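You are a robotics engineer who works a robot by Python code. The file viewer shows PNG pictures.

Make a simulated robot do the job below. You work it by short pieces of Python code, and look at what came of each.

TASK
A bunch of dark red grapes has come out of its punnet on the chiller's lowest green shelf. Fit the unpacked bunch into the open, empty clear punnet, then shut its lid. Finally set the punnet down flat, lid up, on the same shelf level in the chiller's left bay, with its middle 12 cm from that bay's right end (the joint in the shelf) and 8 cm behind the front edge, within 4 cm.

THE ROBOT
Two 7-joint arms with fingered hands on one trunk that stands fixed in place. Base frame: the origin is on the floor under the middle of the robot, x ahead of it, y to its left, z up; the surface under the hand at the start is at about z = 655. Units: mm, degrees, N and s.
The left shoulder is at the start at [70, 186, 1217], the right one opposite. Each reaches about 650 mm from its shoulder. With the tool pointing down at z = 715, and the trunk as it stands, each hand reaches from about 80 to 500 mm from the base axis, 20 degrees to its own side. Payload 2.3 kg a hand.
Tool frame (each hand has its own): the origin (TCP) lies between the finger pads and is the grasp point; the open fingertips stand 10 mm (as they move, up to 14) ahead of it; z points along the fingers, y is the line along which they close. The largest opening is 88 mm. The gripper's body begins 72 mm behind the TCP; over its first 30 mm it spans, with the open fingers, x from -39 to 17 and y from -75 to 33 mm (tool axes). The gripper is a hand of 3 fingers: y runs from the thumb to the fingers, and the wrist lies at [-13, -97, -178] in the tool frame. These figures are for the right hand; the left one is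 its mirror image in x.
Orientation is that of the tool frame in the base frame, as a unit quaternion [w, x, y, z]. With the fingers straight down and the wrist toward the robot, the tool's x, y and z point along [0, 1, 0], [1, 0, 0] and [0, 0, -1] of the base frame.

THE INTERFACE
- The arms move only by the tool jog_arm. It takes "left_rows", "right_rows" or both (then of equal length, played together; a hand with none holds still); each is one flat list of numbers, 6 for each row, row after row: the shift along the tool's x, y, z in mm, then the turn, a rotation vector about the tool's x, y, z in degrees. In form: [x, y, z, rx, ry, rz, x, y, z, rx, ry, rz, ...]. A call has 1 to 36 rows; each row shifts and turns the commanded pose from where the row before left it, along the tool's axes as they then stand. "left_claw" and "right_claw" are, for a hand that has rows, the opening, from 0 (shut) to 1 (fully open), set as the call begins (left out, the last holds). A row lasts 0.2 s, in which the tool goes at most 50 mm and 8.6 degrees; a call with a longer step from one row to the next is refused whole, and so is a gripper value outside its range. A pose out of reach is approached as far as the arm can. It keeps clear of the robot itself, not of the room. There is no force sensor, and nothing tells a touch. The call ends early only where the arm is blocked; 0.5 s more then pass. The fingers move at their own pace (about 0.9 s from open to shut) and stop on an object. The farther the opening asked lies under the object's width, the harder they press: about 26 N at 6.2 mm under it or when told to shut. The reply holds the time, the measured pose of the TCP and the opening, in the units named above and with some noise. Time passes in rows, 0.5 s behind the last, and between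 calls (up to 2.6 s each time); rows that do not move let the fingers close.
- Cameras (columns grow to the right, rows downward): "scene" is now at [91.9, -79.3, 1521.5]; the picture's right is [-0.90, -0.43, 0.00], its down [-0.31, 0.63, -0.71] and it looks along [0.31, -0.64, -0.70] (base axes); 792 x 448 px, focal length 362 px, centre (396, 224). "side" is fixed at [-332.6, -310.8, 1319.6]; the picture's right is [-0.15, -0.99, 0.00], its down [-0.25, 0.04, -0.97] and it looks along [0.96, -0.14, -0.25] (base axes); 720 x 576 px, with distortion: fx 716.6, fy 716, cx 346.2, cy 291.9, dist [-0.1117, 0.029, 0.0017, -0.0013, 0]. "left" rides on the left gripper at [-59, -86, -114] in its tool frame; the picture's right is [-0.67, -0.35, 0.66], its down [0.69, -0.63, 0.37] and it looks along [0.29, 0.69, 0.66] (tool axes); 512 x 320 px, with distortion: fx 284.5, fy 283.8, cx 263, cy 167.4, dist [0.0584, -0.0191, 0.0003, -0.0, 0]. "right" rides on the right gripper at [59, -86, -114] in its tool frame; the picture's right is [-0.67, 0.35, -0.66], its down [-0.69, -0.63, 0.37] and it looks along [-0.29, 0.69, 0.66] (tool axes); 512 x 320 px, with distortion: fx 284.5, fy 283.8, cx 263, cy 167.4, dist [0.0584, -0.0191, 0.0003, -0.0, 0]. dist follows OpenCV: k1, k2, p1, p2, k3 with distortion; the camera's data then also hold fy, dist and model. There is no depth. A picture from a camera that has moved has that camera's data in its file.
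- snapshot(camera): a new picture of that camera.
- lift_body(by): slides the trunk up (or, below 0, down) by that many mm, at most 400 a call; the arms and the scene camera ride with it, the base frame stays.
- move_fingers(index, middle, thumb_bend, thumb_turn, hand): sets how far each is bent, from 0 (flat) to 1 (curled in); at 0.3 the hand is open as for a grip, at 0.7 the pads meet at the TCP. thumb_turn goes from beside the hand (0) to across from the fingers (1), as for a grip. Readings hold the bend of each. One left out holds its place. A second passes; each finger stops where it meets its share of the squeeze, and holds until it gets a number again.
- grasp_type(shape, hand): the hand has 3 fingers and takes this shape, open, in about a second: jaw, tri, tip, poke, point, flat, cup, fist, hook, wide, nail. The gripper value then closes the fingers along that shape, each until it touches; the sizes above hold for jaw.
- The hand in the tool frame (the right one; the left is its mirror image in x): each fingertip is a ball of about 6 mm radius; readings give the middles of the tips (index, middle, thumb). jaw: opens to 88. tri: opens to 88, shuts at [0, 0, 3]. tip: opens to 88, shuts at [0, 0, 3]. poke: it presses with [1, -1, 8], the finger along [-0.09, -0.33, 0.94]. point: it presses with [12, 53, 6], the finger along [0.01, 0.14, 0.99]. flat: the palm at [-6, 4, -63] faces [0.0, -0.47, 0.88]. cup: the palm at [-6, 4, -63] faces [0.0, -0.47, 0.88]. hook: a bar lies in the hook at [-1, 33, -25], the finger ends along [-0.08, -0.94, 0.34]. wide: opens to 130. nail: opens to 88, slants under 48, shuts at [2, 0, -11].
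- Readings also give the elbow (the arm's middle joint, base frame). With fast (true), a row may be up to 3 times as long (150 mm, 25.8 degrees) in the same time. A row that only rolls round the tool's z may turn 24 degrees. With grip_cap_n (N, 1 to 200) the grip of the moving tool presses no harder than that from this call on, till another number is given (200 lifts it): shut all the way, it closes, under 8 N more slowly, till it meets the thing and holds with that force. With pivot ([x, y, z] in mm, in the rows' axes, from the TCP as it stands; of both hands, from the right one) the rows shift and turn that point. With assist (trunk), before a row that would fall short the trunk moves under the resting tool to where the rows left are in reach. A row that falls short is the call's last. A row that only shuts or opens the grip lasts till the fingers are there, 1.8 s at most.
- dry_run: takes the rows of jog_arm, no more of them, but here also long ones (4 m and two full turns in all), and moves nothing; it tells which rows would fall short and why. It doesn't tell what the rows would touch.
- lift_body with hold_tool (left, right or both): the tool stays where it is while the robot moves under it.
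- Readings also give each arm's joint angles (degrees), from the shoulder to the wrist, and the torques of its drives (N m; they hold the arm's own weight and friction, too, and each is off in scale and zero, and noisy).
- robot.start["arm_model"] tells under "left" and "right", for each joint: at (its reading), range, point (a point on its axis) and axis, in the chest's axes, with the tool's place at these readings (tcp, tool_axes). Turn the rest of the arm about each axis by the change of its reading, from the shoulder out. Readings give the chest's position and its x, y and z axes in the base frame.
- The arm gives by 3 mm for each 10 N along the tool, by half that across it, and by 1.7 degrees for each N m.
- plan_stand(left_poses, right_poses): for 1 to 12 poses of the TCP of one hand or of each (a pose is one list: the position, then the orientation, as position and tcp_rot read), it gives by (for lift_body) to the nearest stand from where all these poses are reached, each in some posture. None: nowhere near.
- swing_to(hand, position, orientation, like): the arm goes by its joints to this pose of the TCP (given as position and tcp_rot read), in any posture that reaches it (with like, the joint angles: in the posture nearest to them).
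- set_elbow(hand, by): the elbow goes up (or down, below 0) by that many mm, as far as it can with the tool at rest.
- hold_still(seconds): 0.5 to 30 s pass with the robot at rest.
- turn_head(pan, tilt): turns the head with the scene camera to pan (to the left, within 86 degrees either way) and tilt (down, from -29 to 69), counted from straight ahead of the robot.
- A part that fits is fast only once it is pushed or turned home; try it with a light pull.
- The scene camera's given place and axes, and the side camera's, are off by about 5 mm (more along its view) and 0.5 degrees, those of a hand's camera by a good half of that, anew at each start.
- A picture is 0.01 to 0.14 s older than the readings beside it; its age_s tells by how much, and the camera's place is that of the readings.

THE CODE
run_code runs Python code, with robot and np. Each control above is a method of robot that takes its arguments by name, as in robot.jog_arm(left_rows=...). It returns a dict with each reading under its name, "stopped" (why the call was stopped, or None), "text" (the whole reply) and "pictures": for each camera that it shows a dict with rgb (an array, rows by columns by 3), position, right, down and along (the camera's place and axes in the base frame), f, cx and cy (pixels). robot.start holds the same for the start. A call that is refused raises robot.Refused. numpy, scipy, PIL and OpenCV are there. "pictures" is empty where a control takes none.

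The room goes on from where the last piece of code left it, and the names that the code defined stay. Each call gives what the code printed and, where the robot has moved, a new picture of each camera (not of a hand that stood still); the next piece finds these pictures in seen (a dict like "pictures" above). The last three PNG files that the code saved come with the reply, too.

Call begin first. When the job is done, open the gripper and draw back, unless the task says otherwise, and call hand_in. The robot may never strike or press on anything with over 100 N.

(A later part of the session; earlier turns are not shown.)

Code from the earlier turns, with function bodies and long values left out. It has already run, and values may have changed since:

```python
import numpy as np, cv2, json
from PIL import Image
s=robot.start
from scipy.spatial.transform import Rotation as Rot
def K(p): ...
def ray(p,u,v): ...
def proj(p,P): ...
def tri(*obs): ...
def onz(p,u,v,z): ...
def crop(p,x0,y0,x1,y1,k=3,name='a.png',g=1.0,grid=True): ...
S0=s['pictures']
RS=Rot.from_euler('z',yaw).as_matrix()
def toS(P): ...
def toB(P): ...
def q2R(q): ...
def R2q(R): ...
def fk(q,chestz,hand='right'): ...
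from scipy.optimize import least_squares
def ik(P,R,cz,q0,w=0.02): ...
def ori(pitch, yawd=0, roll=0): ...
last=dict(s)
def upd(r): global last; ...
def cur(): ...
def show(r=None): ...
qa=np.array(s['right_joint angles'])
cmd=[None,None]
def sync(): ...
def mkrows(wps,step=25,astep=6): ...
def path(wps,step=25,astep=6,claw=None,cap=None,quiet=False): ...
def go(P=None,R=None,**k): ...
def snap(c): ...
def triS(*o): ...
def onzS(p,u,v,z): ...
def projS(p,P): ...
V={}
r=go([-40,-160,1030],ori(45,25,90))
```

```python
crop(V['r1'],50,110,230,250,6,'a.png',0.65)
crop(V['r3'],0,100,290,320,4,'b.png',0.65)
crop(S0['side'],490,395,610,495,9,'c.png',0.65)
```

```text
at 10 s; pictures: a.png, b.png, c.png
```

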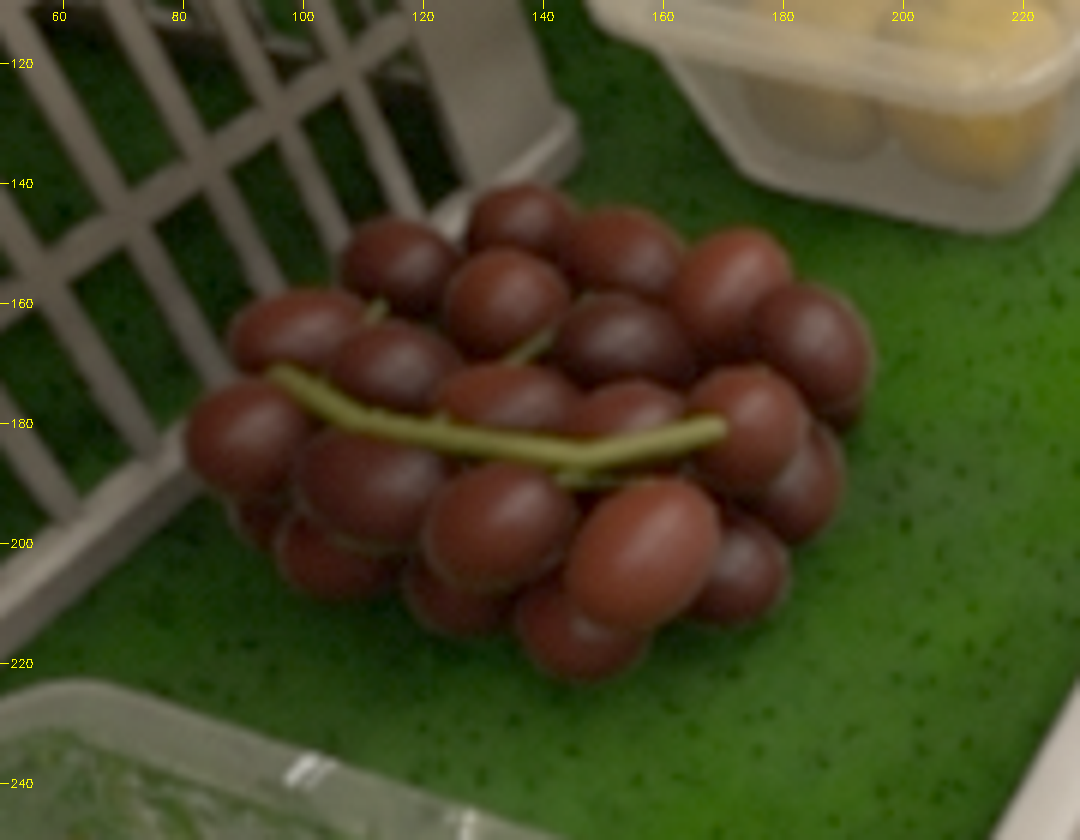

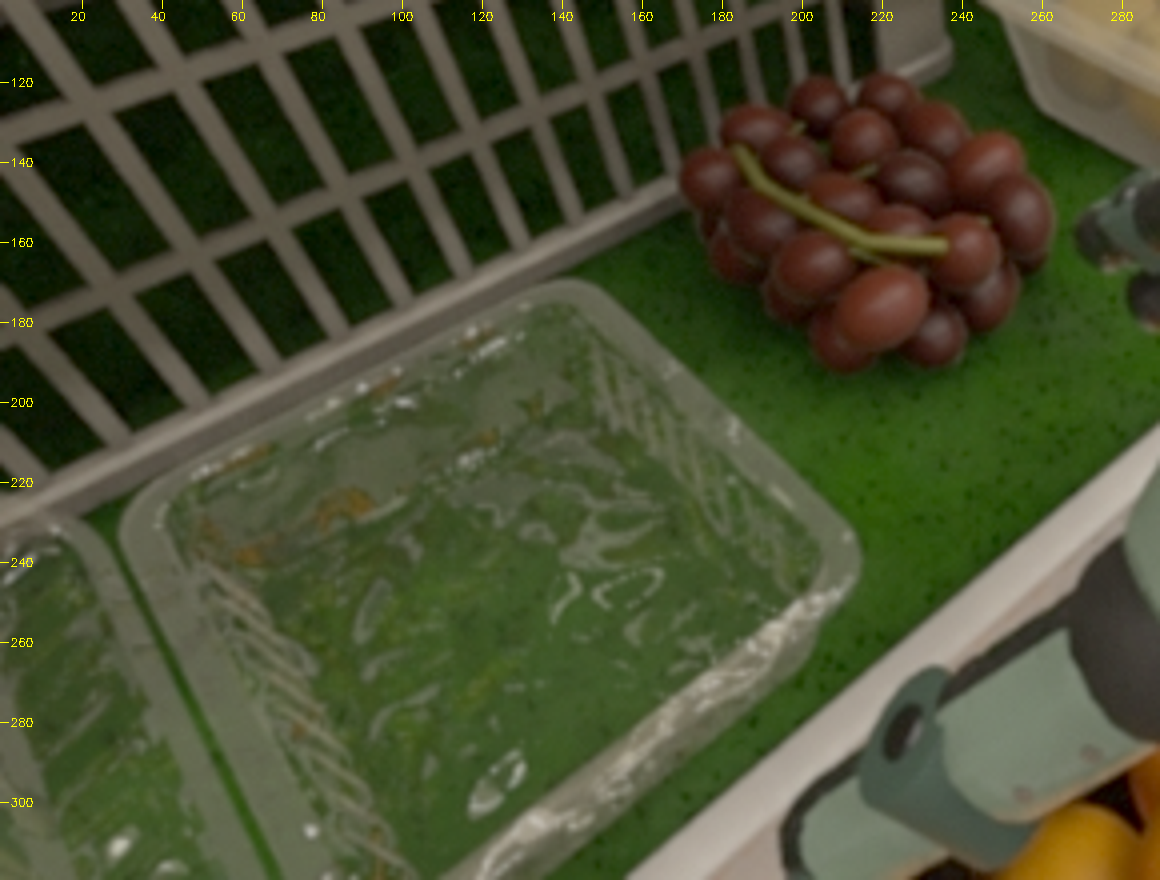

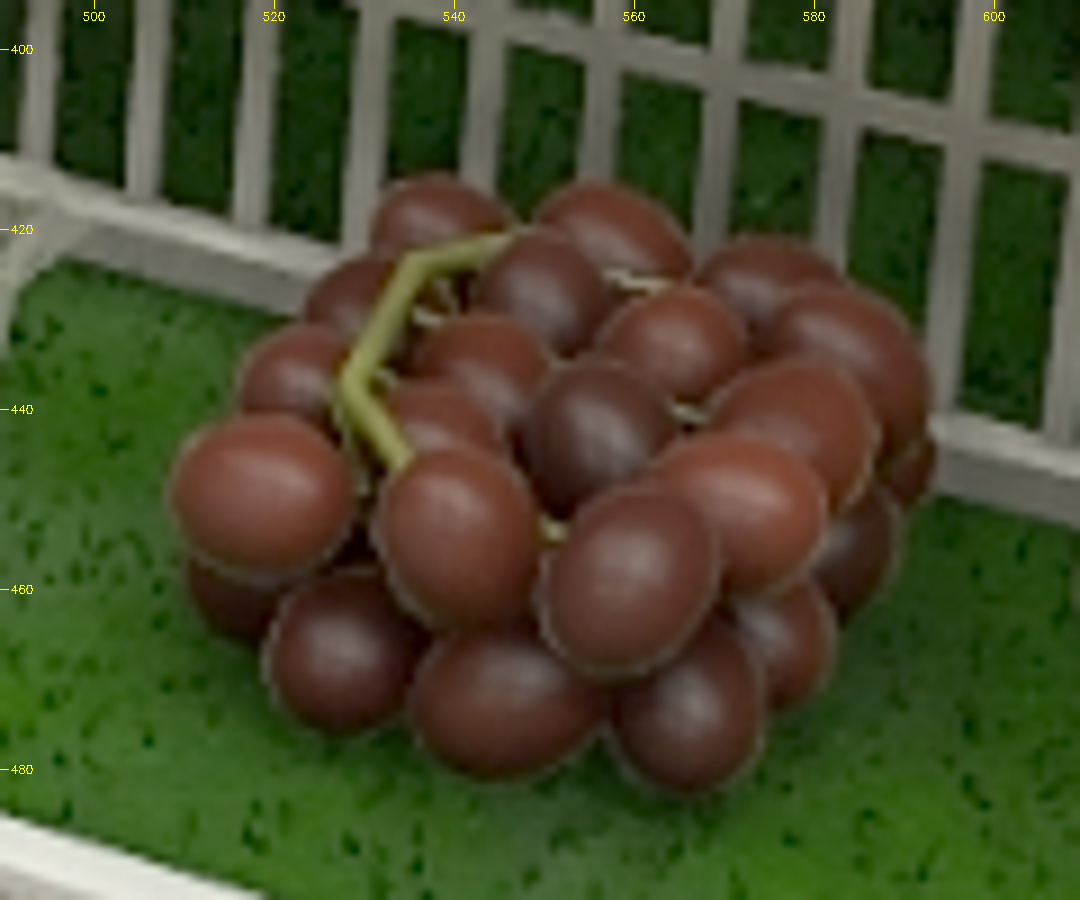

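```python
ber={'A':((156.5,201.5),(219.5,176),(518.5,449)),'B':((133,197),(203,165.5),(524,437)),'C':((111,190),(189,154),(530,429)),'D':((91,182),(177,144),(538,420)),
'E':((99.5,165.5),(188,132),(557,422)),'F':((116,154),(204,126),(574,428)),'G':((136,147),(221,124),(583,435)),'H':((153,153),(233,132),(577,443)),'I':((171.5,158),(246,141),(571,451)),
'J':((185,167.5),(254,153),(559.5,459)),'K':((174,181),(240.5,163),(540,454)),'L':((146.5,214),(211,184),(518,458)),'M':((171.5,204),(233,183),(528,467)),'N':((181,190),(245,173),(546,472)),
's1':((146,185.5),(216,159.5),(529,438)),'s2':((108.5,179),(189,145),(535.5,424)),'s3':((95,171.5),(184,136.5),(546,421.5))}
BP={}
for k,(a,b,c) in ber.items():
    BP[k],e=triS((V['r1'],*a),(V['r3'],*b),(S0['side'],*c));print(k,BP[k],e)
print('stem end',triS((V['r1'],170,181),(V['r3'],236,160.5),(V['r0'],59,257)))
crop(V['r2'],0,110,300,300,4,'a.png',0.65)
crop(V['r1'],0,200,220,320,5,'b.png',0.65)
crop(V['sc1'],330,190,490,290,7,'c.png',0.8)
```

```text
A [  66.1 -211.7  952.9] [1.1, 1.8, 1.1]
B [  87.6 -207.5  956.7] [1.6, 1.4, 0.3]
C [ 109.8 -206.   959. ] [1.1, 2.1, 1.2]
D [ 131.8 -206.   961.6] [1.0, 1.4, 0.5]
E [ 141.1 -226.6  962. ] [0.9, 1.9, 1.4]
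F [ 140.3 -248.   960.5] [0.8, 1.7, 1.5]
G [ 127.2 -263.7  961.6] [1.0, 2.1, 2.0]
H [ 106.4 -264.2  959.7] [0.8, 2.2, 1.6]
I [  84.7 -265.   958.4] [1.2, 1.9, 0.9]
J [  65.6 -259.5  955.2] [1.3, 2.0, 0.9]
K [  63.9 -238.   955.6] [0.9, 1.6, 1.1]
L [  78.8 -207.   935.1] [0.6, 1.8, 1.4]
M [  63.6 -225.3  935.4] [1.0, 1.4, 0.6]
N [  66.3 -245.5  934.6] [1.3, 1.8, 0.7]
s1 [  78.5 -218.1  963.4] [0.7, 1.6, 1.3]
s2 [ 114. -211.  966.] [1.1, 2.4, 2.1]
s3 [ 134.2 -216.4  963.8] [1.0, 2.0, 3.0]
stem end (array([  61.9, -231.2,  964.1]), [1.4, 1.9, 0.6])
at 10 s; pictures: a.png, b.png, c.png
```

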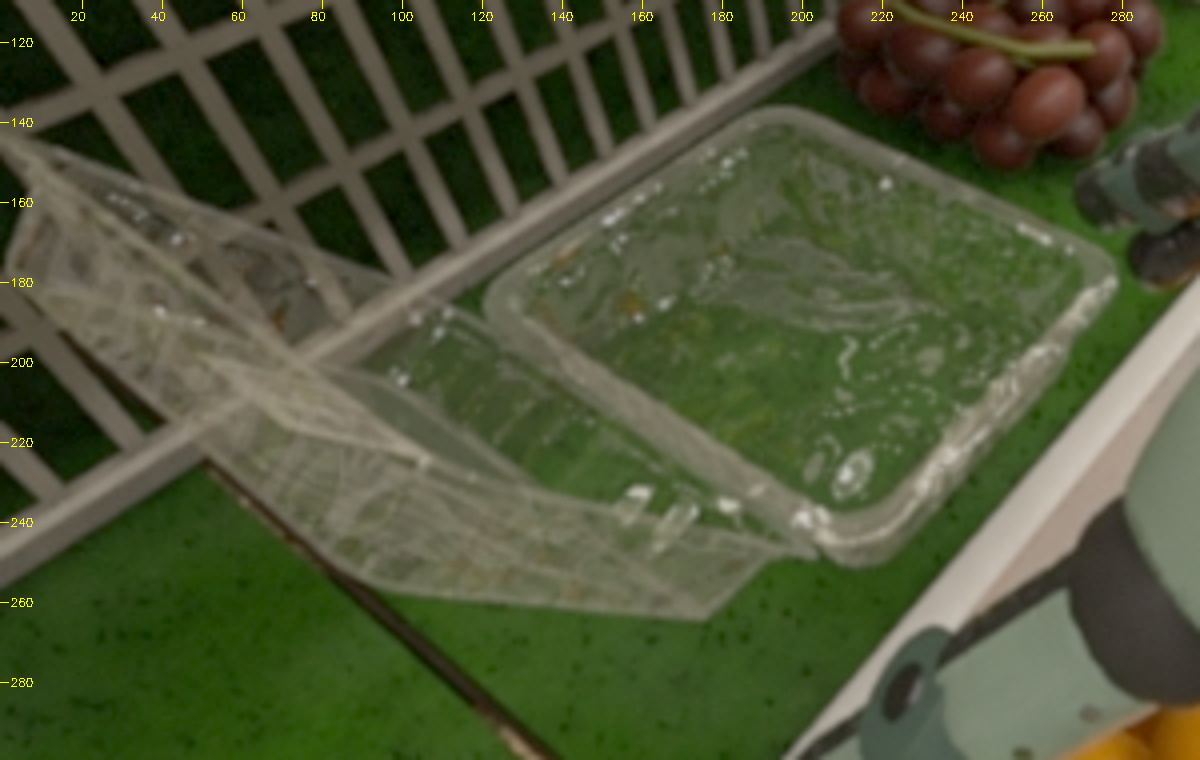

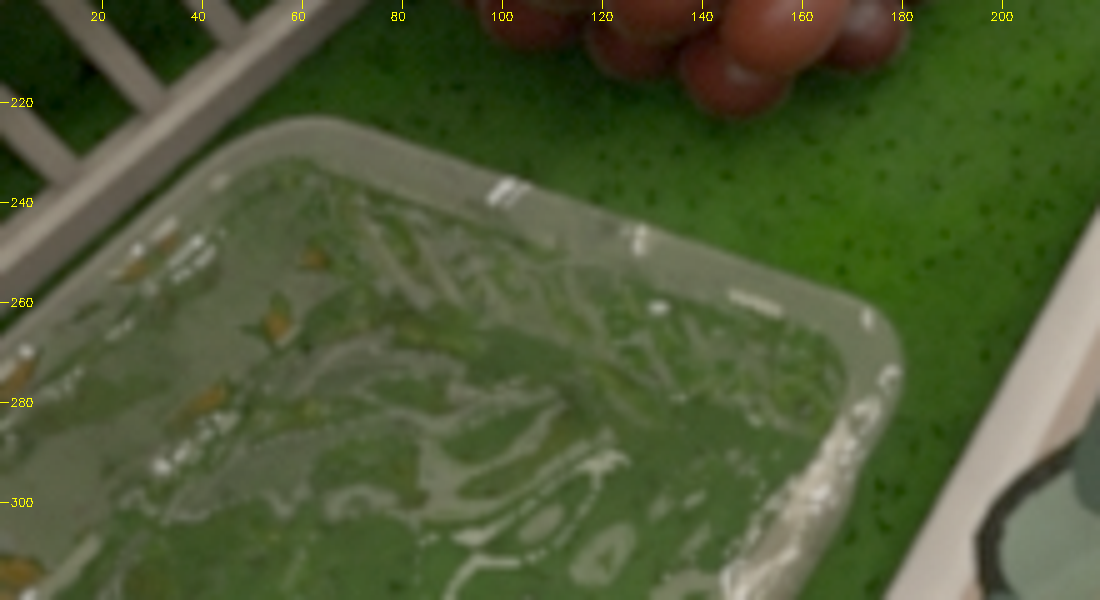

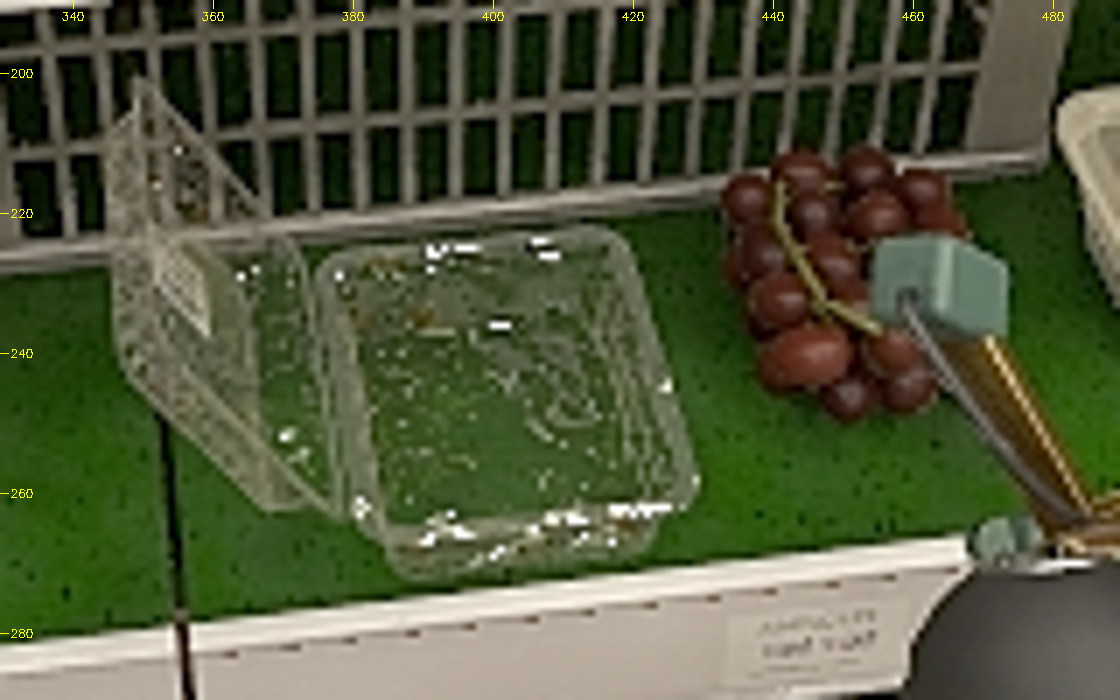

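```python
def rr(L,W,r,n=12):
    pts=[]
    for (sx,sy,a0) in((1,1,0),(-1,1,90),(-1,-1,180),(1,-1,270)):
        for a in np.radians(np.linspace(a0,a0+90,n)):
            pts.append([sx*(L/2-r)+r*np.cos(a),sy*(W/2-r)+r*np.sin(a),0])
    pts=np.array(pts+[pts[0]]);out=[]
    for a,b in zip(pts[:-1],pts[1:]):
        m=max(1,int(np.linalg.norm(b-a)/5));out+=[a+(b-a)*i/m for i in range(m)]
    return np.array(out+[out[0]])
def rimpts(x):
    R=Rot.from_euler('y',-x[4],degrees=True).as_matrix()@Rot.from_euler('z',x[3],degrees=True).as_matrix()
    return rr(x[5],x[6],x[7])@R.T+x[:3]
def segd(pts,q):
    a=pts[:-1];d=pts[1:]-a;t=np.clip(((q-a)*d).sum(1)/((d*d).sum(1)+1e-9),0,1)
    return np.linalg.norm(a+d*t[:,None]-q,axis=1).min()
E=[(V['r3'],[(40,220),(100,188),(130,172),(141,169.5),(160,181),(190,209),(210,229),(214.5,240),(29.5,231),(33,243),(50,276),(70,318),(160,293)]),
(V['r2'],[(125,178),(150,161),(185,139),(195,136),(220,147),(250,161.5),(272,172),(279,180),(255,211),(230,236),(213,247),(120.5,186),(125,196),(150,212),(200,243)]),
(V['r1'],[(0,261),(20,245),(45,227),(63,222.5),(80,227),(120,241),(170,259),(180,273),(175,285)]),
(S0['side'],[(380,429),(400,416),(425,400),(460,406),(495,416),(499,420),(480,437),(455,454),(420,447),(390,436)]),
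(V['sc1'],[(385,224.5),(400,223),(412,221.5),(421,228),(425,241),(429,255),(420,264),(400,265.5),(374,230),(377,245),(380,260)])]
def f(x):
    P=rimpts(x);return np.array([segd(projS(p,P),np.array(q)) for p,qs in E for q in qs])
res=least_squares(f,[80,-110,960,0,6,120,105,12],loss='soft_l1');PX=res.x;print(PX,res.fun)
print(toS(onz(V['sc1'],355,277,932)))
# shelf joint on the mat
for c,pts in ((V['r2'],[(52,226),(80,250),(110,277),(136,299)]),(V['sc1'],[(353,250),(354.5,270)]),(S0['side'],[(348,437),(372,423)])):
    for u,v in pts:
        o,d=ray(c,u,v);o=toS(o);d=RS.T@d;print(u,v,o+d*(0-o[1])/d[1])
print('crate corner',triS((V['r1'],145,136),(V['r3'],237,116),(V['sc1'],478.5,212)))
print('mango box corner',triS((V['r1'],217,147),(V['r0'],148,195),(S0['side'],630,508)))
```

```text
[  68.  -112.9  954.7    0.8    0.2  131.6  104.8   15.3] [0.3 0.3 0.9 0.9 0.8 0.7 0.2 2.5 0.4 0.8 1.  0.2 2.1 2.5 1.9 2.3 0.6 1.  1.7 2.1 0.4 2.3 0.6 0.9 3.5 1.3 0.9 1.  2.2 1.2 0.1 0.9 1.6 1.2 0.3 0.4 0.7
 0.9 0.4 0.5 2.6 3.4 1.3 0.2 0.3 0.9 0.7 0.2 0.1 0.4 1.7 1.8 2.1 0.2 1.1 3.1 2.7 2.3]
[  6.4  -0.9 932. ]
52 226 [  64.4    0.  1010. ]
80 250 [  29.3    0.  1016. ]
110 277 [   1.1    0.  1017.9]
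136 299 [ -22.2    0.  1024.3]
353 250 [124.3   0.  891.4]
354.5 270 [ 58.    0.  894.8]
348 437 [ 30.1   0.  919. ]
372 423 [ 82.1   0.  918.9]
crate corner (array([ 172.9, -322.4,  928.1]), [2.2, 0.8, 2.5])
mango box corner (array([  73.7, -338.2,  919.8]), [2.0, 2.0, 2.3])
at 10 s; pictures: none, as the robot has not moved
```

```python
print('upper rail bottom',triS((S0['side'],358,272),(S0['scene'],285,181),(V['sc1'],347,190)))
print('upper rail top',triS((S0['side'],358,235),(S0['scene'],277,157),(V['sc1'],344,167)))
print('lower rail top',triS((S0['side'],332,436),(S0['scene'],306,271),(V['sc1'],355.5,278),(S0['right'],215,189.5)))
print('lid top back',triS((S0['side'],394,327),(V['sc1'],349.5,201),(V['r2'],0,143)))
print('lid top front',triS((S0['side'],344,350),(V['sc1'],349,236),(V['r2'],106,225)))
print('lid dome hinge-side front',triS((S0['side'],364,418),(V['sc1'],368,262),(V['r2'],176,264)))
print('label',triS((S0['side'],383.5,373),(V['sc1'],355.5,230),(V['r2'],76,211)))
X,e=tri((S0['side'],229,132),(S0['scene'],96,291));print('left cam body',(X-s['left_position'])@q2R(s['left_tcp_rot']),e)
for Pt,Rt in (([20,-236,1000],ori(35,0,90)),([101,-236,950],ori(35,0,90)),([68,-236,992],ori(35,0,90)),([68,-113,992],ori(35,0,90)),([68,-113,960],ori(35,0,90)),([85,120,955],ori(35,25,90))):
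  for cz in (1217,1150,1080):
    q,e=ik(toB(Pt),RS@Rt,cz,[70,90,88,100,30,90,-10]);print(Pt,cz,q,round(e,1),toS(fk(q,cz)[2][3]))
# hand cameras only
E2=E[:3]
def f2(x):
    P=rimpts(np.r_[x[:4],0,x[4:]]);return np.array([segd(projS(p,P),np.array(q)) for p,qs in E2 for q in qs])
res=least_squares(f2,[68,-110,955,0,130,105,12],loss='soft_l1');print(res.x,res.fun)
for k,(a,b,c) in ber.items(): print(k,*triS((V['r1'],*a),(V['r3'],*b)))
```

```text
upper rail bottom (array([  45.1,   -3.8, 1129.1]), [0.6, 0.8, 0.2])
upper rail top (array([  50.1,   -1.6, 1174.4]), [2.8, 2.2, 1.3])
lower rail top (array([ -3.7,  -1.1, 934.8]), [0.9, 1.8, 3.8, 4.8])
lid top back (array([ 118.6,   -7.8, 1043.1]), [0.4, 3.7, 3.6])
lid top front (array([  11.7,   -5.9, 1041.8]), [1.9, 8.1, 6.7])
lid dome hinge-side front (array([ 15.5, -34.3, 961.2]), [1.4, 4.1, 3.2])
label (array([ 85.1, -14.4, 991.7]), [0.6, 3.3, 2.9])
left cam body [-164.5    8.9  -61.2] [87.9, 87.9]
[20, -236, 1000] 1217 [64.9 91.3 82.4 97.4 22.  80.1  8.7] 0.0 [-257.7 -267.1 1206.5]
[20, -236, 1000] 1150 [ 72.6  98.4  90.6 104.6  25.7  86.7  -5.7] 0.0 [-274.5 -285.1 1153.1]
[20, -236, 1000] 1080 [ 79.3 100.7 101.8 106.5  29.5  94.3 -21.4] 0.0 [-281.3 -291.1 1088.1]
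[101, -236, 950] 1217 [57.  66.9 86.3 49.3 26.7 57.   1.7] 0.0 [-223.5 -192.2 1155.2]
[101, -236, 950] 1150 [68.  77.7 88.2 65.  26.9 66.6 -7.9] 0.0 [-229.6 -223.  1122.4]
[101, -236, 950] 1080 [ 77.9  83.2  94.   72.2  27.3  75.  -21.4] 0.0 [-237.1 -239.1 1070.9]
[68, -236, 992] 1217 [63.9 82.  84.9 77.3 24.4 70.7  2.8] 0.0 [-238.6 -239.1 1191. ]
[68, -236, 992] 1150 [ 72.9  89.1  90.9  85.6  26.2  78.2 -10.5] 0.0 [-250.6 -258.5 1142.2]
[68, -236, 992] 1080 [ 81.   91.5  99.7  88.3  27.6  86.1 -25.7] 0.0 [-255.8 -265.3 1081. ]
[68, -113, 992] 1217 [68.  61.4 88.6 70.7 25.  86.7  1.4] 0.0 [-212.4 -163.9 1167.5]
[68, -113, 992] 1150 [77.2 67.  91.4 79.5 25.9 94.6 -7.8] 0.0 [-212.4 -180.8 1125.7]
[68, -113, 992] 1080 [ 87.2  68.7  94.8  82.2  26.1 101.5 -19.2] 0.0 [-212.6 -185.8 1076.6]
[68, -113, 960] 1217 [63.6 57.2 87.8 63.9 24.5 82.3  5. ] 0.0 [-214.1 -151.5 1152.3]
[68, -113, 960] 1150 [72.7 64.8 89.9 76.1 25.5 91.  -3.1] 0.0 [-212.1 -174.2 1114.6]
[68, -113, 960] 1080 [ 82.5  68.4  93.3  81.8  26.1  98.5 -13.8] 0.0 [-212.7 -185.1 1067.3]
[85, 120, 955] 1217 [ 68.3  14.2  85.1  12.1  23.7  52.4 -13. ] 13.6 [-261.2    9.7 1130.7]
[85, 120, 955] 1150 [ 77.   20.6  86.8  26.5  25.2  65.4 -18.8] 0.1 [-239.2   -3.8 1098.5]
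[85, 120, 955] 1080 [ 85.9  27.9  89.   41.3  26.8  76.2 -24.7] 0.1 [-221.9  -26.  1064. ]
[  70.  -113.5  952.6    0.6  134.2  106.1   16.8] [0.3 0.  0.7 0.9 0.1 0.1 0.7 2.6 1.2 0.1 0.3 0.3 2.5 2.9 2.3 2.2 0.1 0.6 1.3 1.5 0.9 2.  0.4 0.7 4.  0.6 0.  2.  1.6 0.7 0.1 0.5 1.1 0.7 0.  0.6 1. ]
A [  51.3 -201.1  971.3] [0.6, 0.6]
B [  71.4 -197.5  973.5] [0.9, 0.9]
C [  92.  -196.3  976.1] [1.1, 1.1]
D [ 112.2 -196.3  978.1] [0.5, 0.5]
E [ 120.4 -215.   979.2] [0.6, 0.6]
F [ 122.1 -236.1  975.8] [0.5, 0.5]
G [ 107.8 -248.9  979. ] [0.6, 0.6]
H [  91.1 -251.2  975. ] [1.1, 1.1]
I [  68.3 -249.5  976.2] [0.9, 0.9]
J [  49.4 -243.   975. ] [0.8, 0.8]
K [  51.9 -227.2  970.7] [0.5, 0.5]
L [  69.2 -200.9  947.7] [0.9, 0.9]
M [  51.1 -215.1  952.4] [0.4, 0.4]
N [  49.6 -230.   956.9] [0.5, 0.5]
s1 [  67.  -209.9  976.5] [0.6, 0.6]
s2 [  92.1 -198.7  986.4] [0.7, 0.7]
s3 [ 128.1 -213.1  970.6] [0.4, 0.4]
at 10 s; pictures: none, as the robot has not moved
```

```python
def toolcam(p,Pb,Rb):
    d=dict(p);d['position']=(p['position']-Pb)@Rb
    for k in('right','down','along'): d[k]=p[k]@Rb
    return d
c1=toolcam(S0['side'],np.array(s['right_position']),q2R(s['right_tcp_rot']))
c2=toolcam(V['sc1'],toB([-89.9,-259.9,1040.6]),RS@ori(45,0,90))
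print('cam body',tri((c1,229,132),(c2,464,229.5)))
def over(p,Ps,name,box,k,g=0.65,lines=()):
    crop(p,*box,k,name,g);im=np.array(Image.open(name))
    T=lambda uv:((uv-np.array(box[:2])+.5)*k).astype(np.int32)
    if len(Ps):
        for uv in T(projS(p,np.array(Ps))): cv2.circle(im,tuple(int(a) for a in uv),3,(0,255,255),-1)
    for L in lines: cv2.polylines(im,[T(projS(p,L))],False,(255,0,255),1)
    Image.fromarray(im).save(name)
Ps=list(BP.values())
over(V['r0'],Ps,'a.png',(0,180,140,320),6)
over(V['r2'],Ps,'b.png',(100,70,310,260),5,lines=[rimpts(PX)])
over(V['r3'],Ps,'c.png',(0,100,290,320),4,lines=[rimpts(PX)])
```

```text
cam body (array([  62.5,  -96.6, -127.1]), [1.9, 1.9])
at 10 s; pictures: a.png, b.png, c.png
```

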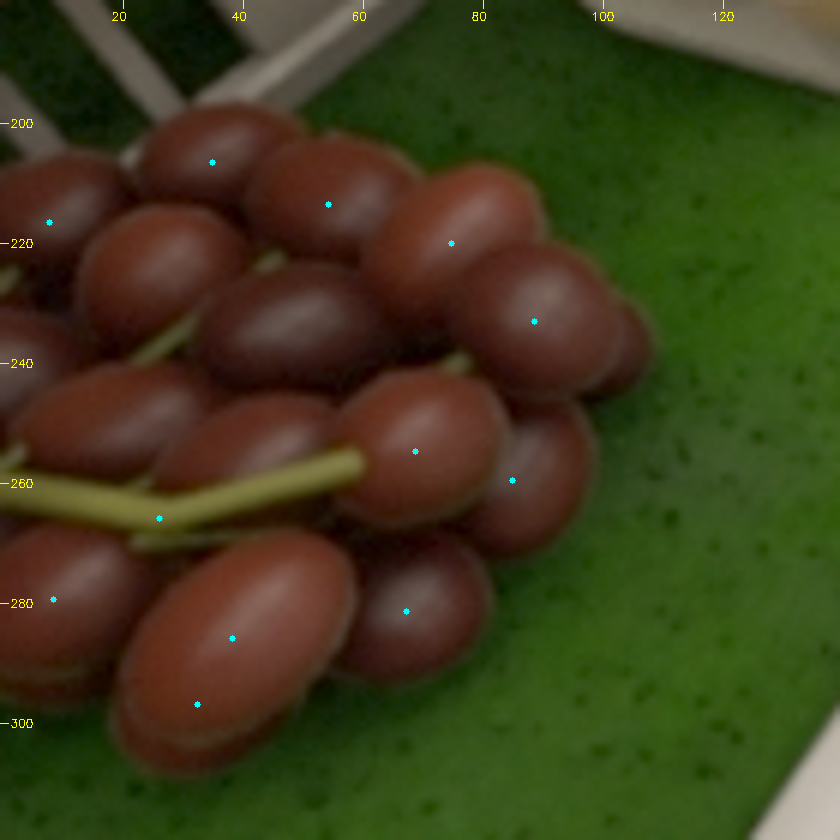

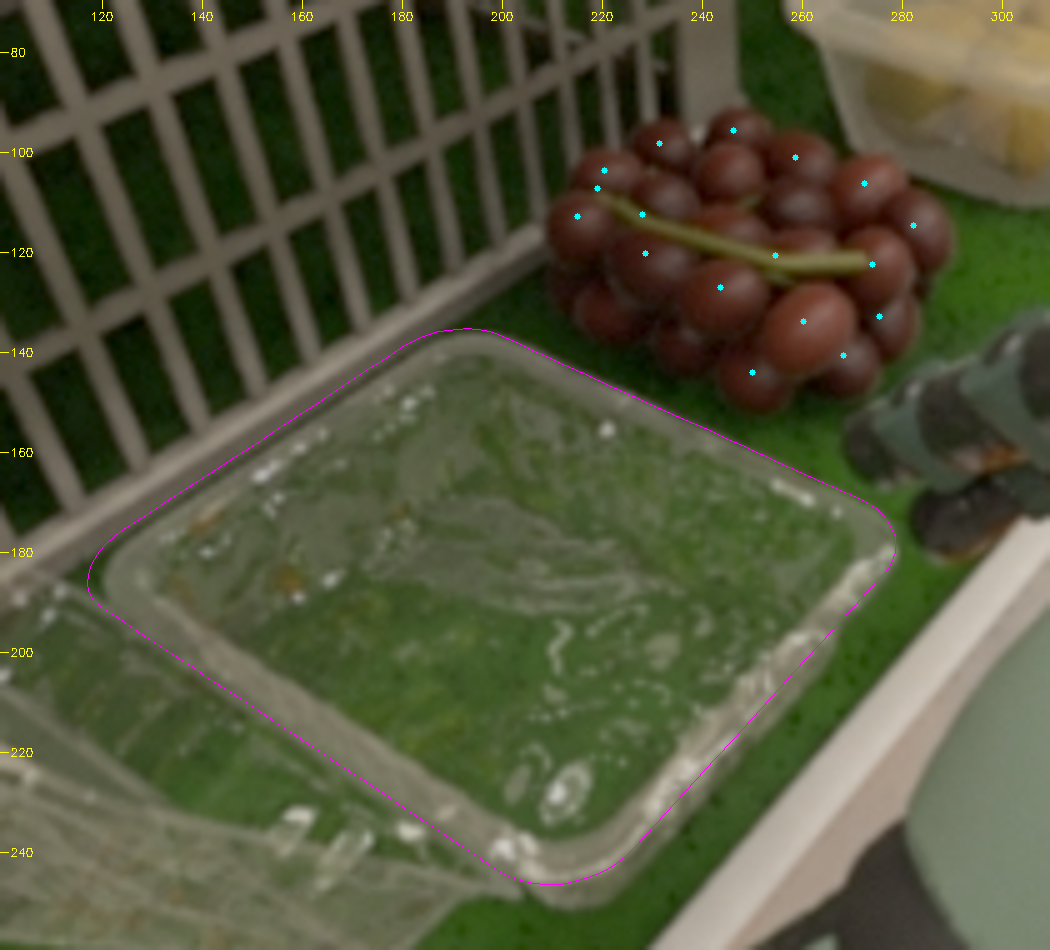

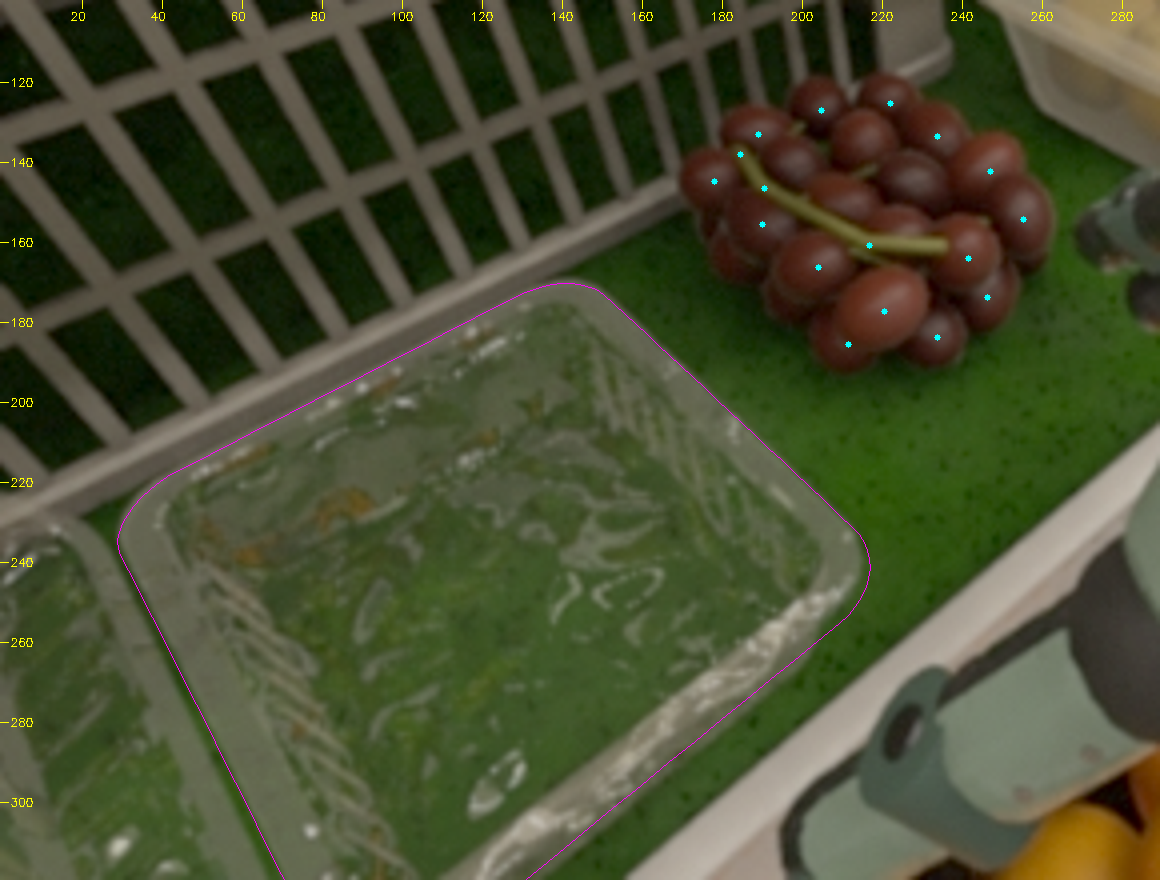

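```python
def rimR(x): return Rot.from_euler('y',-x[4],degrees=True).as_matrix()@Rot.from_euler('z',x[3],degrees=True).as_matrix()
def rimres(x,E):
    R=rimR(x);n=R[:,2];out=[]
    for p,qs in E:
        for q in qs:
            o,d=ray(p,*q);o=toS(o);d=RS.T@d
            t=(x[:3]-o)@n/(d@n);L=(o+d*t-x[:3])@R
            a=np.abs(L[:2])-np.array([x[5]/2-x[7],x[6]/2-x[7]])
            out.append((np.linalg.norm(np.maximum(a,0))+min(a.max(),0)-x[7])*p['f']/t)
    return np.array(out)
for EE in (E,E[:3]):
    res=least_squares(rimres,[70,-110,960,0,5,125,103,12],loss='soft_l1',args=(EE,));print(res.x,res.cost,res.fun)
    if EE is E: PX=res.x
print(triS((V['r1'],105,202),(V['r2'],221,132),(V['r3'],184.5,164)))
print(triS((V['r1'],126,208),(V['r2'],236,138),(V['r3'],196,175)))
print('mat joint',[triS((V['r2'],*a),(S0['side'],*b),) for a,b in (((52,226),(385,416)),((110,277),(360,430)))])
# mat joint as the meet of two planes
def plane(p,a,b):
    o,d1=ray(p,*a);o,d2=ray(p,*b);n=np.cross(d1,d2);n/=np.linalg.norm(n);n=RS.T@n;return n,n@toS(o)
pl=[plane(V['r2'],(52,226),(136,299)),plane(S0['side'],(348,437.3),(372,423))]
for X in(20,80,150):
    A=np.array([p[0][1:] for p in pl]);b=np.array([p[1]-p[0][0]*X for p in pl]);print(X,np.linalg.solve(A,b))
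over(S0['side'],[],'a.png',(320,310,520,490),6,0.8,lines=[rimpts(PX)])
over(V['r2'],[],'b.png',(100,70,310,260),5,lines=[rimpts(PX)])
```

```text
[  67.7 -112.5  954.8    1.     0.4  131.1  104.8   16. ] 48.87817940653175 [-0.1  0.5  1.4  1.8  1.1  1.   0.1 -1.8  0.2 -1.  -1.  -0.4 -2.3 -3.  -2.6 -3.5 -0.5 -1.  -2.1 -2.3  0.8  2.3  0.3  0.7 -2.8  0.7  0.4 -1.3  2.3
  1.2  0.5  1.3  1.7  1.3  0.6  0.9 -0.6  1.   0.3 -0.  -6.1 -6.1 -1.   0.1 -0.3  1.4 -1.8  0.5  0.3  0.6 -1.6 -1.7 -2.1 -0.3 -1.5  2.9  2.5  2.2]
[  69.4 -113.6  952.1    1.2    2.   130.7  106.    17. ] 21.76046262044886 [ 0.1  0.2  0.9  1.1  0.1  0.2 -0.6 -2.1  1.  -0.3  0.1  1.2 -2.9 -2.9 -2.8 -3.8 -0.8 -0.8 -1.  -0.5  2.   2.  -0.1  0.1 -2.4  0.6  0.1 -2.1  1.8
  0.7 -0.2  0.4  0.8  0.7  0.4  1.2 -0.5]
(array([ 124.9, -204.8,  937. ]), [0.3, 1.0, 1.3])
(array([  97.4, -202.6,  940.3]), [1.1, 1.0, 1.4])
mat joint [(array([132.9,   0.1, 927.1]), [19.2, 19.2]), (array([ 62.9,  -3.6, 923.4]), [9.2, 9.2])]
20 [ -9.5 926.3]
80 [ -8.5 925.8]
150 [ -7.4 925.2]
at 10 s; pictures: a.png, b.png
```

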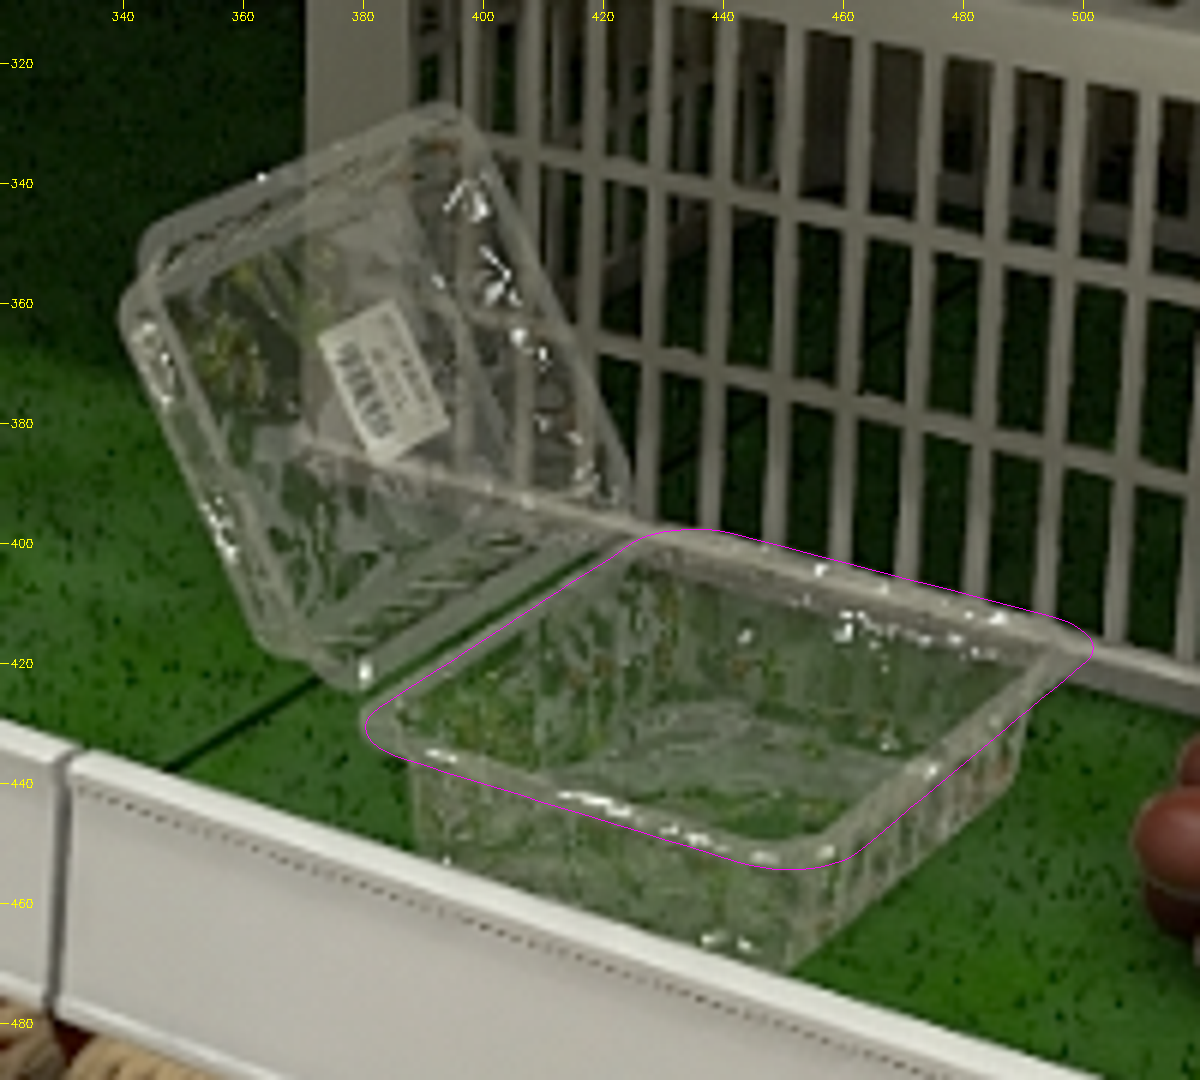

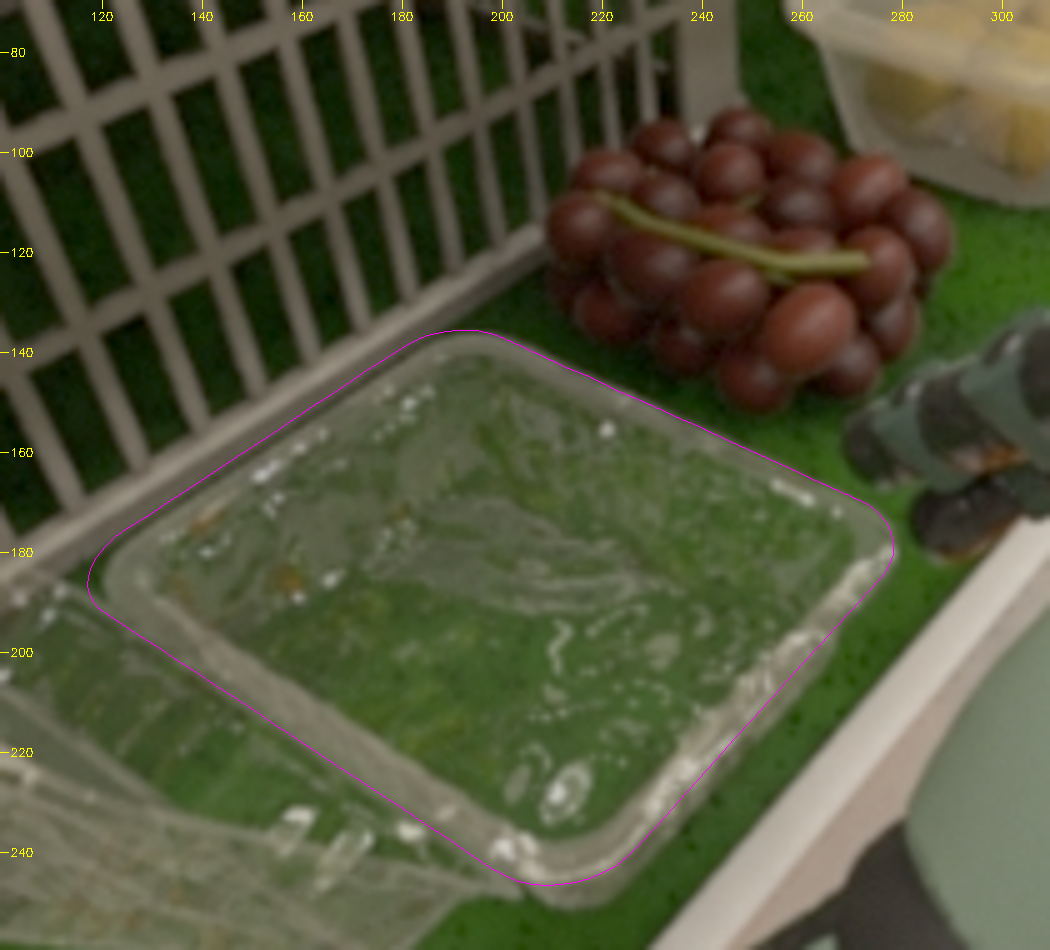

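```python
RG=ori(36,0,90)
r=go([-20,-235.5,1030],RG)
r=upd(robot.grasp_type(shape='wide',hand='right'));print(r['right_gripper_width'],r['right_fingertips'],r['right_bend'])
r=path([([30,-235.5,1005],RG)],claw=0.78);print(r['right_fingertips'])
r=upd(robot.hold_still(seconds=0.5))
V['r4']=snap('right');V['s4']=snap('side');V['sc4']=snap('scene')
def tips(r=None):
    r=r or last;P,R=toS(r['right_position']), RS.T@q2R(r['right_tcp_rot']);return np.array(r['right_fingertips'])@R.T+P
print(tips())
over(V['r4'],Ps+list(tips()),'a.png',(60,60,360,320),4,lines=[rimpts(PX)])
over(V['s4'],Ps+list(tips()),'b.png',(340,280,620,500),4,0.8,lines=[rimpts(PX)])
```

```text
t 11.8 stop None S [ -18.1 -235.  1028.4] z [0.81, 0.01, -0.59] y [0.0, -1.0, -0.01] w 87.8 bend [0.3, 0.3, 0.3, 0.97]
  q [72.2, 101.4, 80.5, 115.8, 22.5, 89.8, 6.0] tq [1.26, 1.46, 2.84, -0.29, -0.35, 0.34, -0.06] elbow [-284.9 -297.4 1222.1] cz 1218.2
  err [ 1.9  0.5 -1.6] [0.4 0.4 0.1]
119.3 [[5.6, 68.4, -8.2], [-8.7, 69.8, -10.5], [0.5, -70.1, -12.6]] [0.13, 0.16, 0.0, 1.0]
t 13.9 stop None S [  30.8 -236.  1003.2] z [0.81, 0.0, -0.59] y [0.0, -1.0, -0.0] w 99.1 bend [0.27, 0.25, 0.03, 0.99]
  q [71.8, 91.3, 77.9, 96.5, 23.1, 80.0, 5.6] tq [1.48, 1.37, 2.59, -0.83, -0.3, 0.22, -0.03] elbow [-255.1 -269.7 1208.8] cz 1218.2
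  err [ 0.8 -0.5 -1.8] [ 0.1 -0.   0.3]
[[5.0, 52.9, 1.2], [-9.0, 57.1, 0.0], [2.1, -57.8, -2.0]]
[[  35.9 -288.7 1006.5]
 [  26.8 -292.9  995.9]
 [  30.3 -179.  1005.1]]
at 14 s; pictures: scene, right, side, a.png, b.png
```

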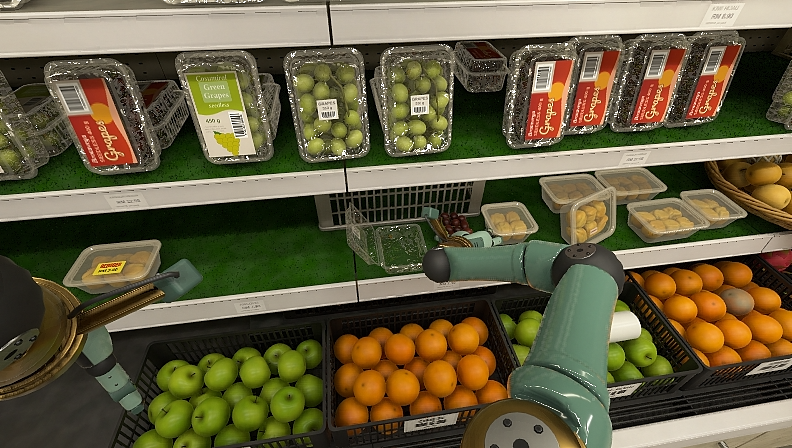

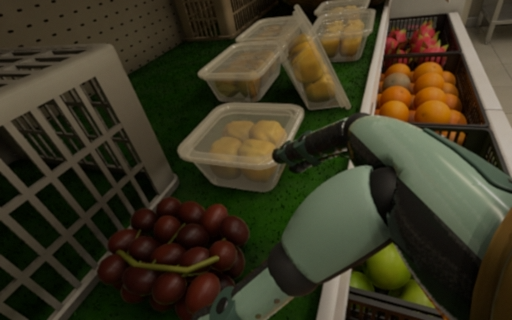

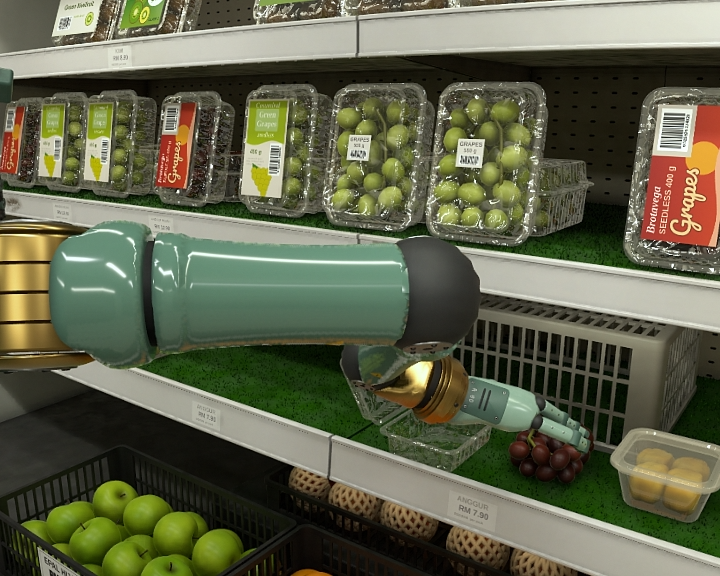

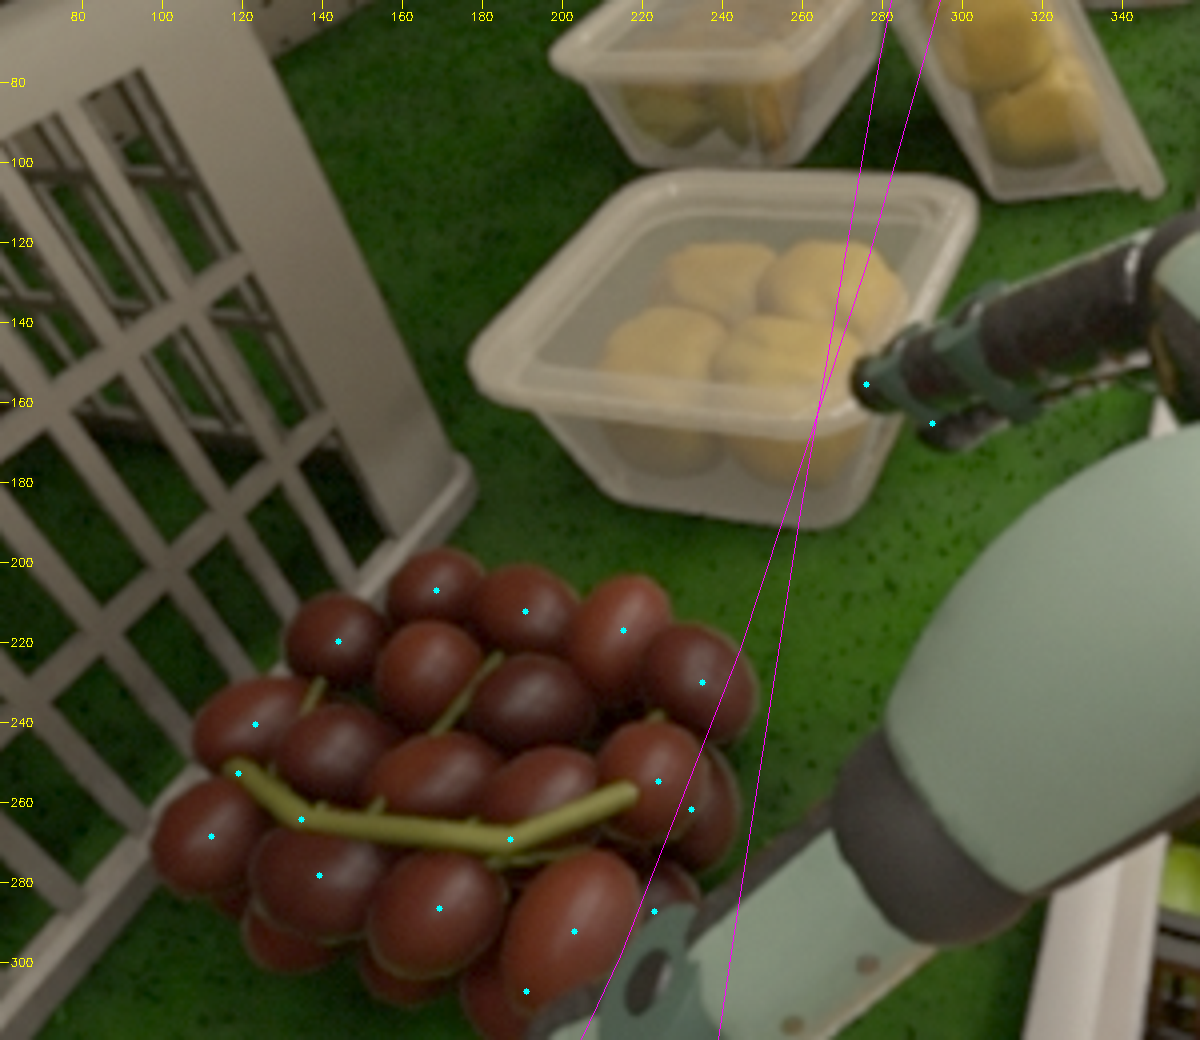

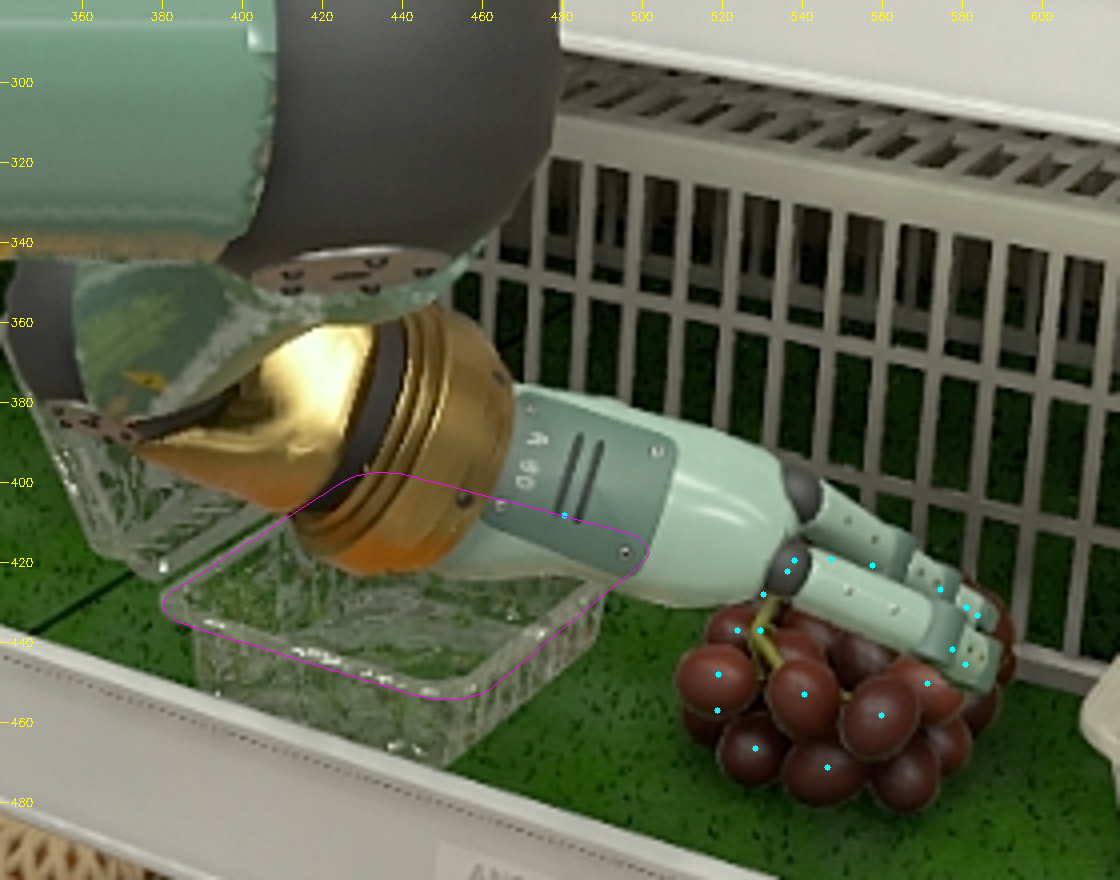

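```python
print('box rim',triS((V['r4'],178,150),(V['r1'],149,110),(V['r3'],243,95)),triS((V['r4'],262,167),(V['r1'],213,126),(V['s4'],616,470)))
r=path([([72,-235.5,982],RG),([103,-235.5,960],RG,10)],step=15)
r=upd(robot.hold_still(seconds=0.5));show();print(tips())
V['r5']=snap('right');V['s5']=snap('side')
over(V['r5'],Ps+list(tips()),'a.png',(130,100,400,320),4)
over(V['s5'],Ps+list(tips()),'b.png',(400,340,640,500),5,0.8)
```

```text
box rim (array([ 151.9, -321.7,  971.6]), [2.6, 1.9, 1.9]) (array([  64.3, -322.3,  964.3]), [1.9, 2.5, 3.4])
t 17.2 stop None S [ 103.8 -234.4  959. ] z [0.81, 0.0, -0.59] y [0.0, -1.0, -0.0] w 96.5 bend [0.26, 0.25, 0.09, 0.98]
  q [62.3, 70.1, 81.3, 54.9, 28.5, 59.3, 1.2] tq [2.83, 2.41, 1.72, -1.02, -0.3, 0.38, -0.07] elbow [-225.5 -201.2 1169.3] cz 1217.7
  err [ 0.8  1.1 -1. ] [ 0.1 -0.   0.3]
t 17.7 stop None S [ 104.5 -234.9  959.1] z [0.81, 0.0, -0.59] y [0.0, -1.0, -0.0] w 96.5 bend [0.26, 0.25, 0.09, 0.98]
  q [62.5, 70.2, 81.3, 55.1, 28.5, 59.4, 1.2] tq [2.33, 1.83, 1.61, -1.21, -0.31, 0.28, -0.02] elbow [-225.5 -201.2 1169.3] cz 1218.4
[[ 108.7 -287.8  962.3]
 [  99.5 -292.   951.7]
 [ 103.1 -178.1  960.9]]
at 18 s; pictures: scene, right, side, a.png, b.png
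```

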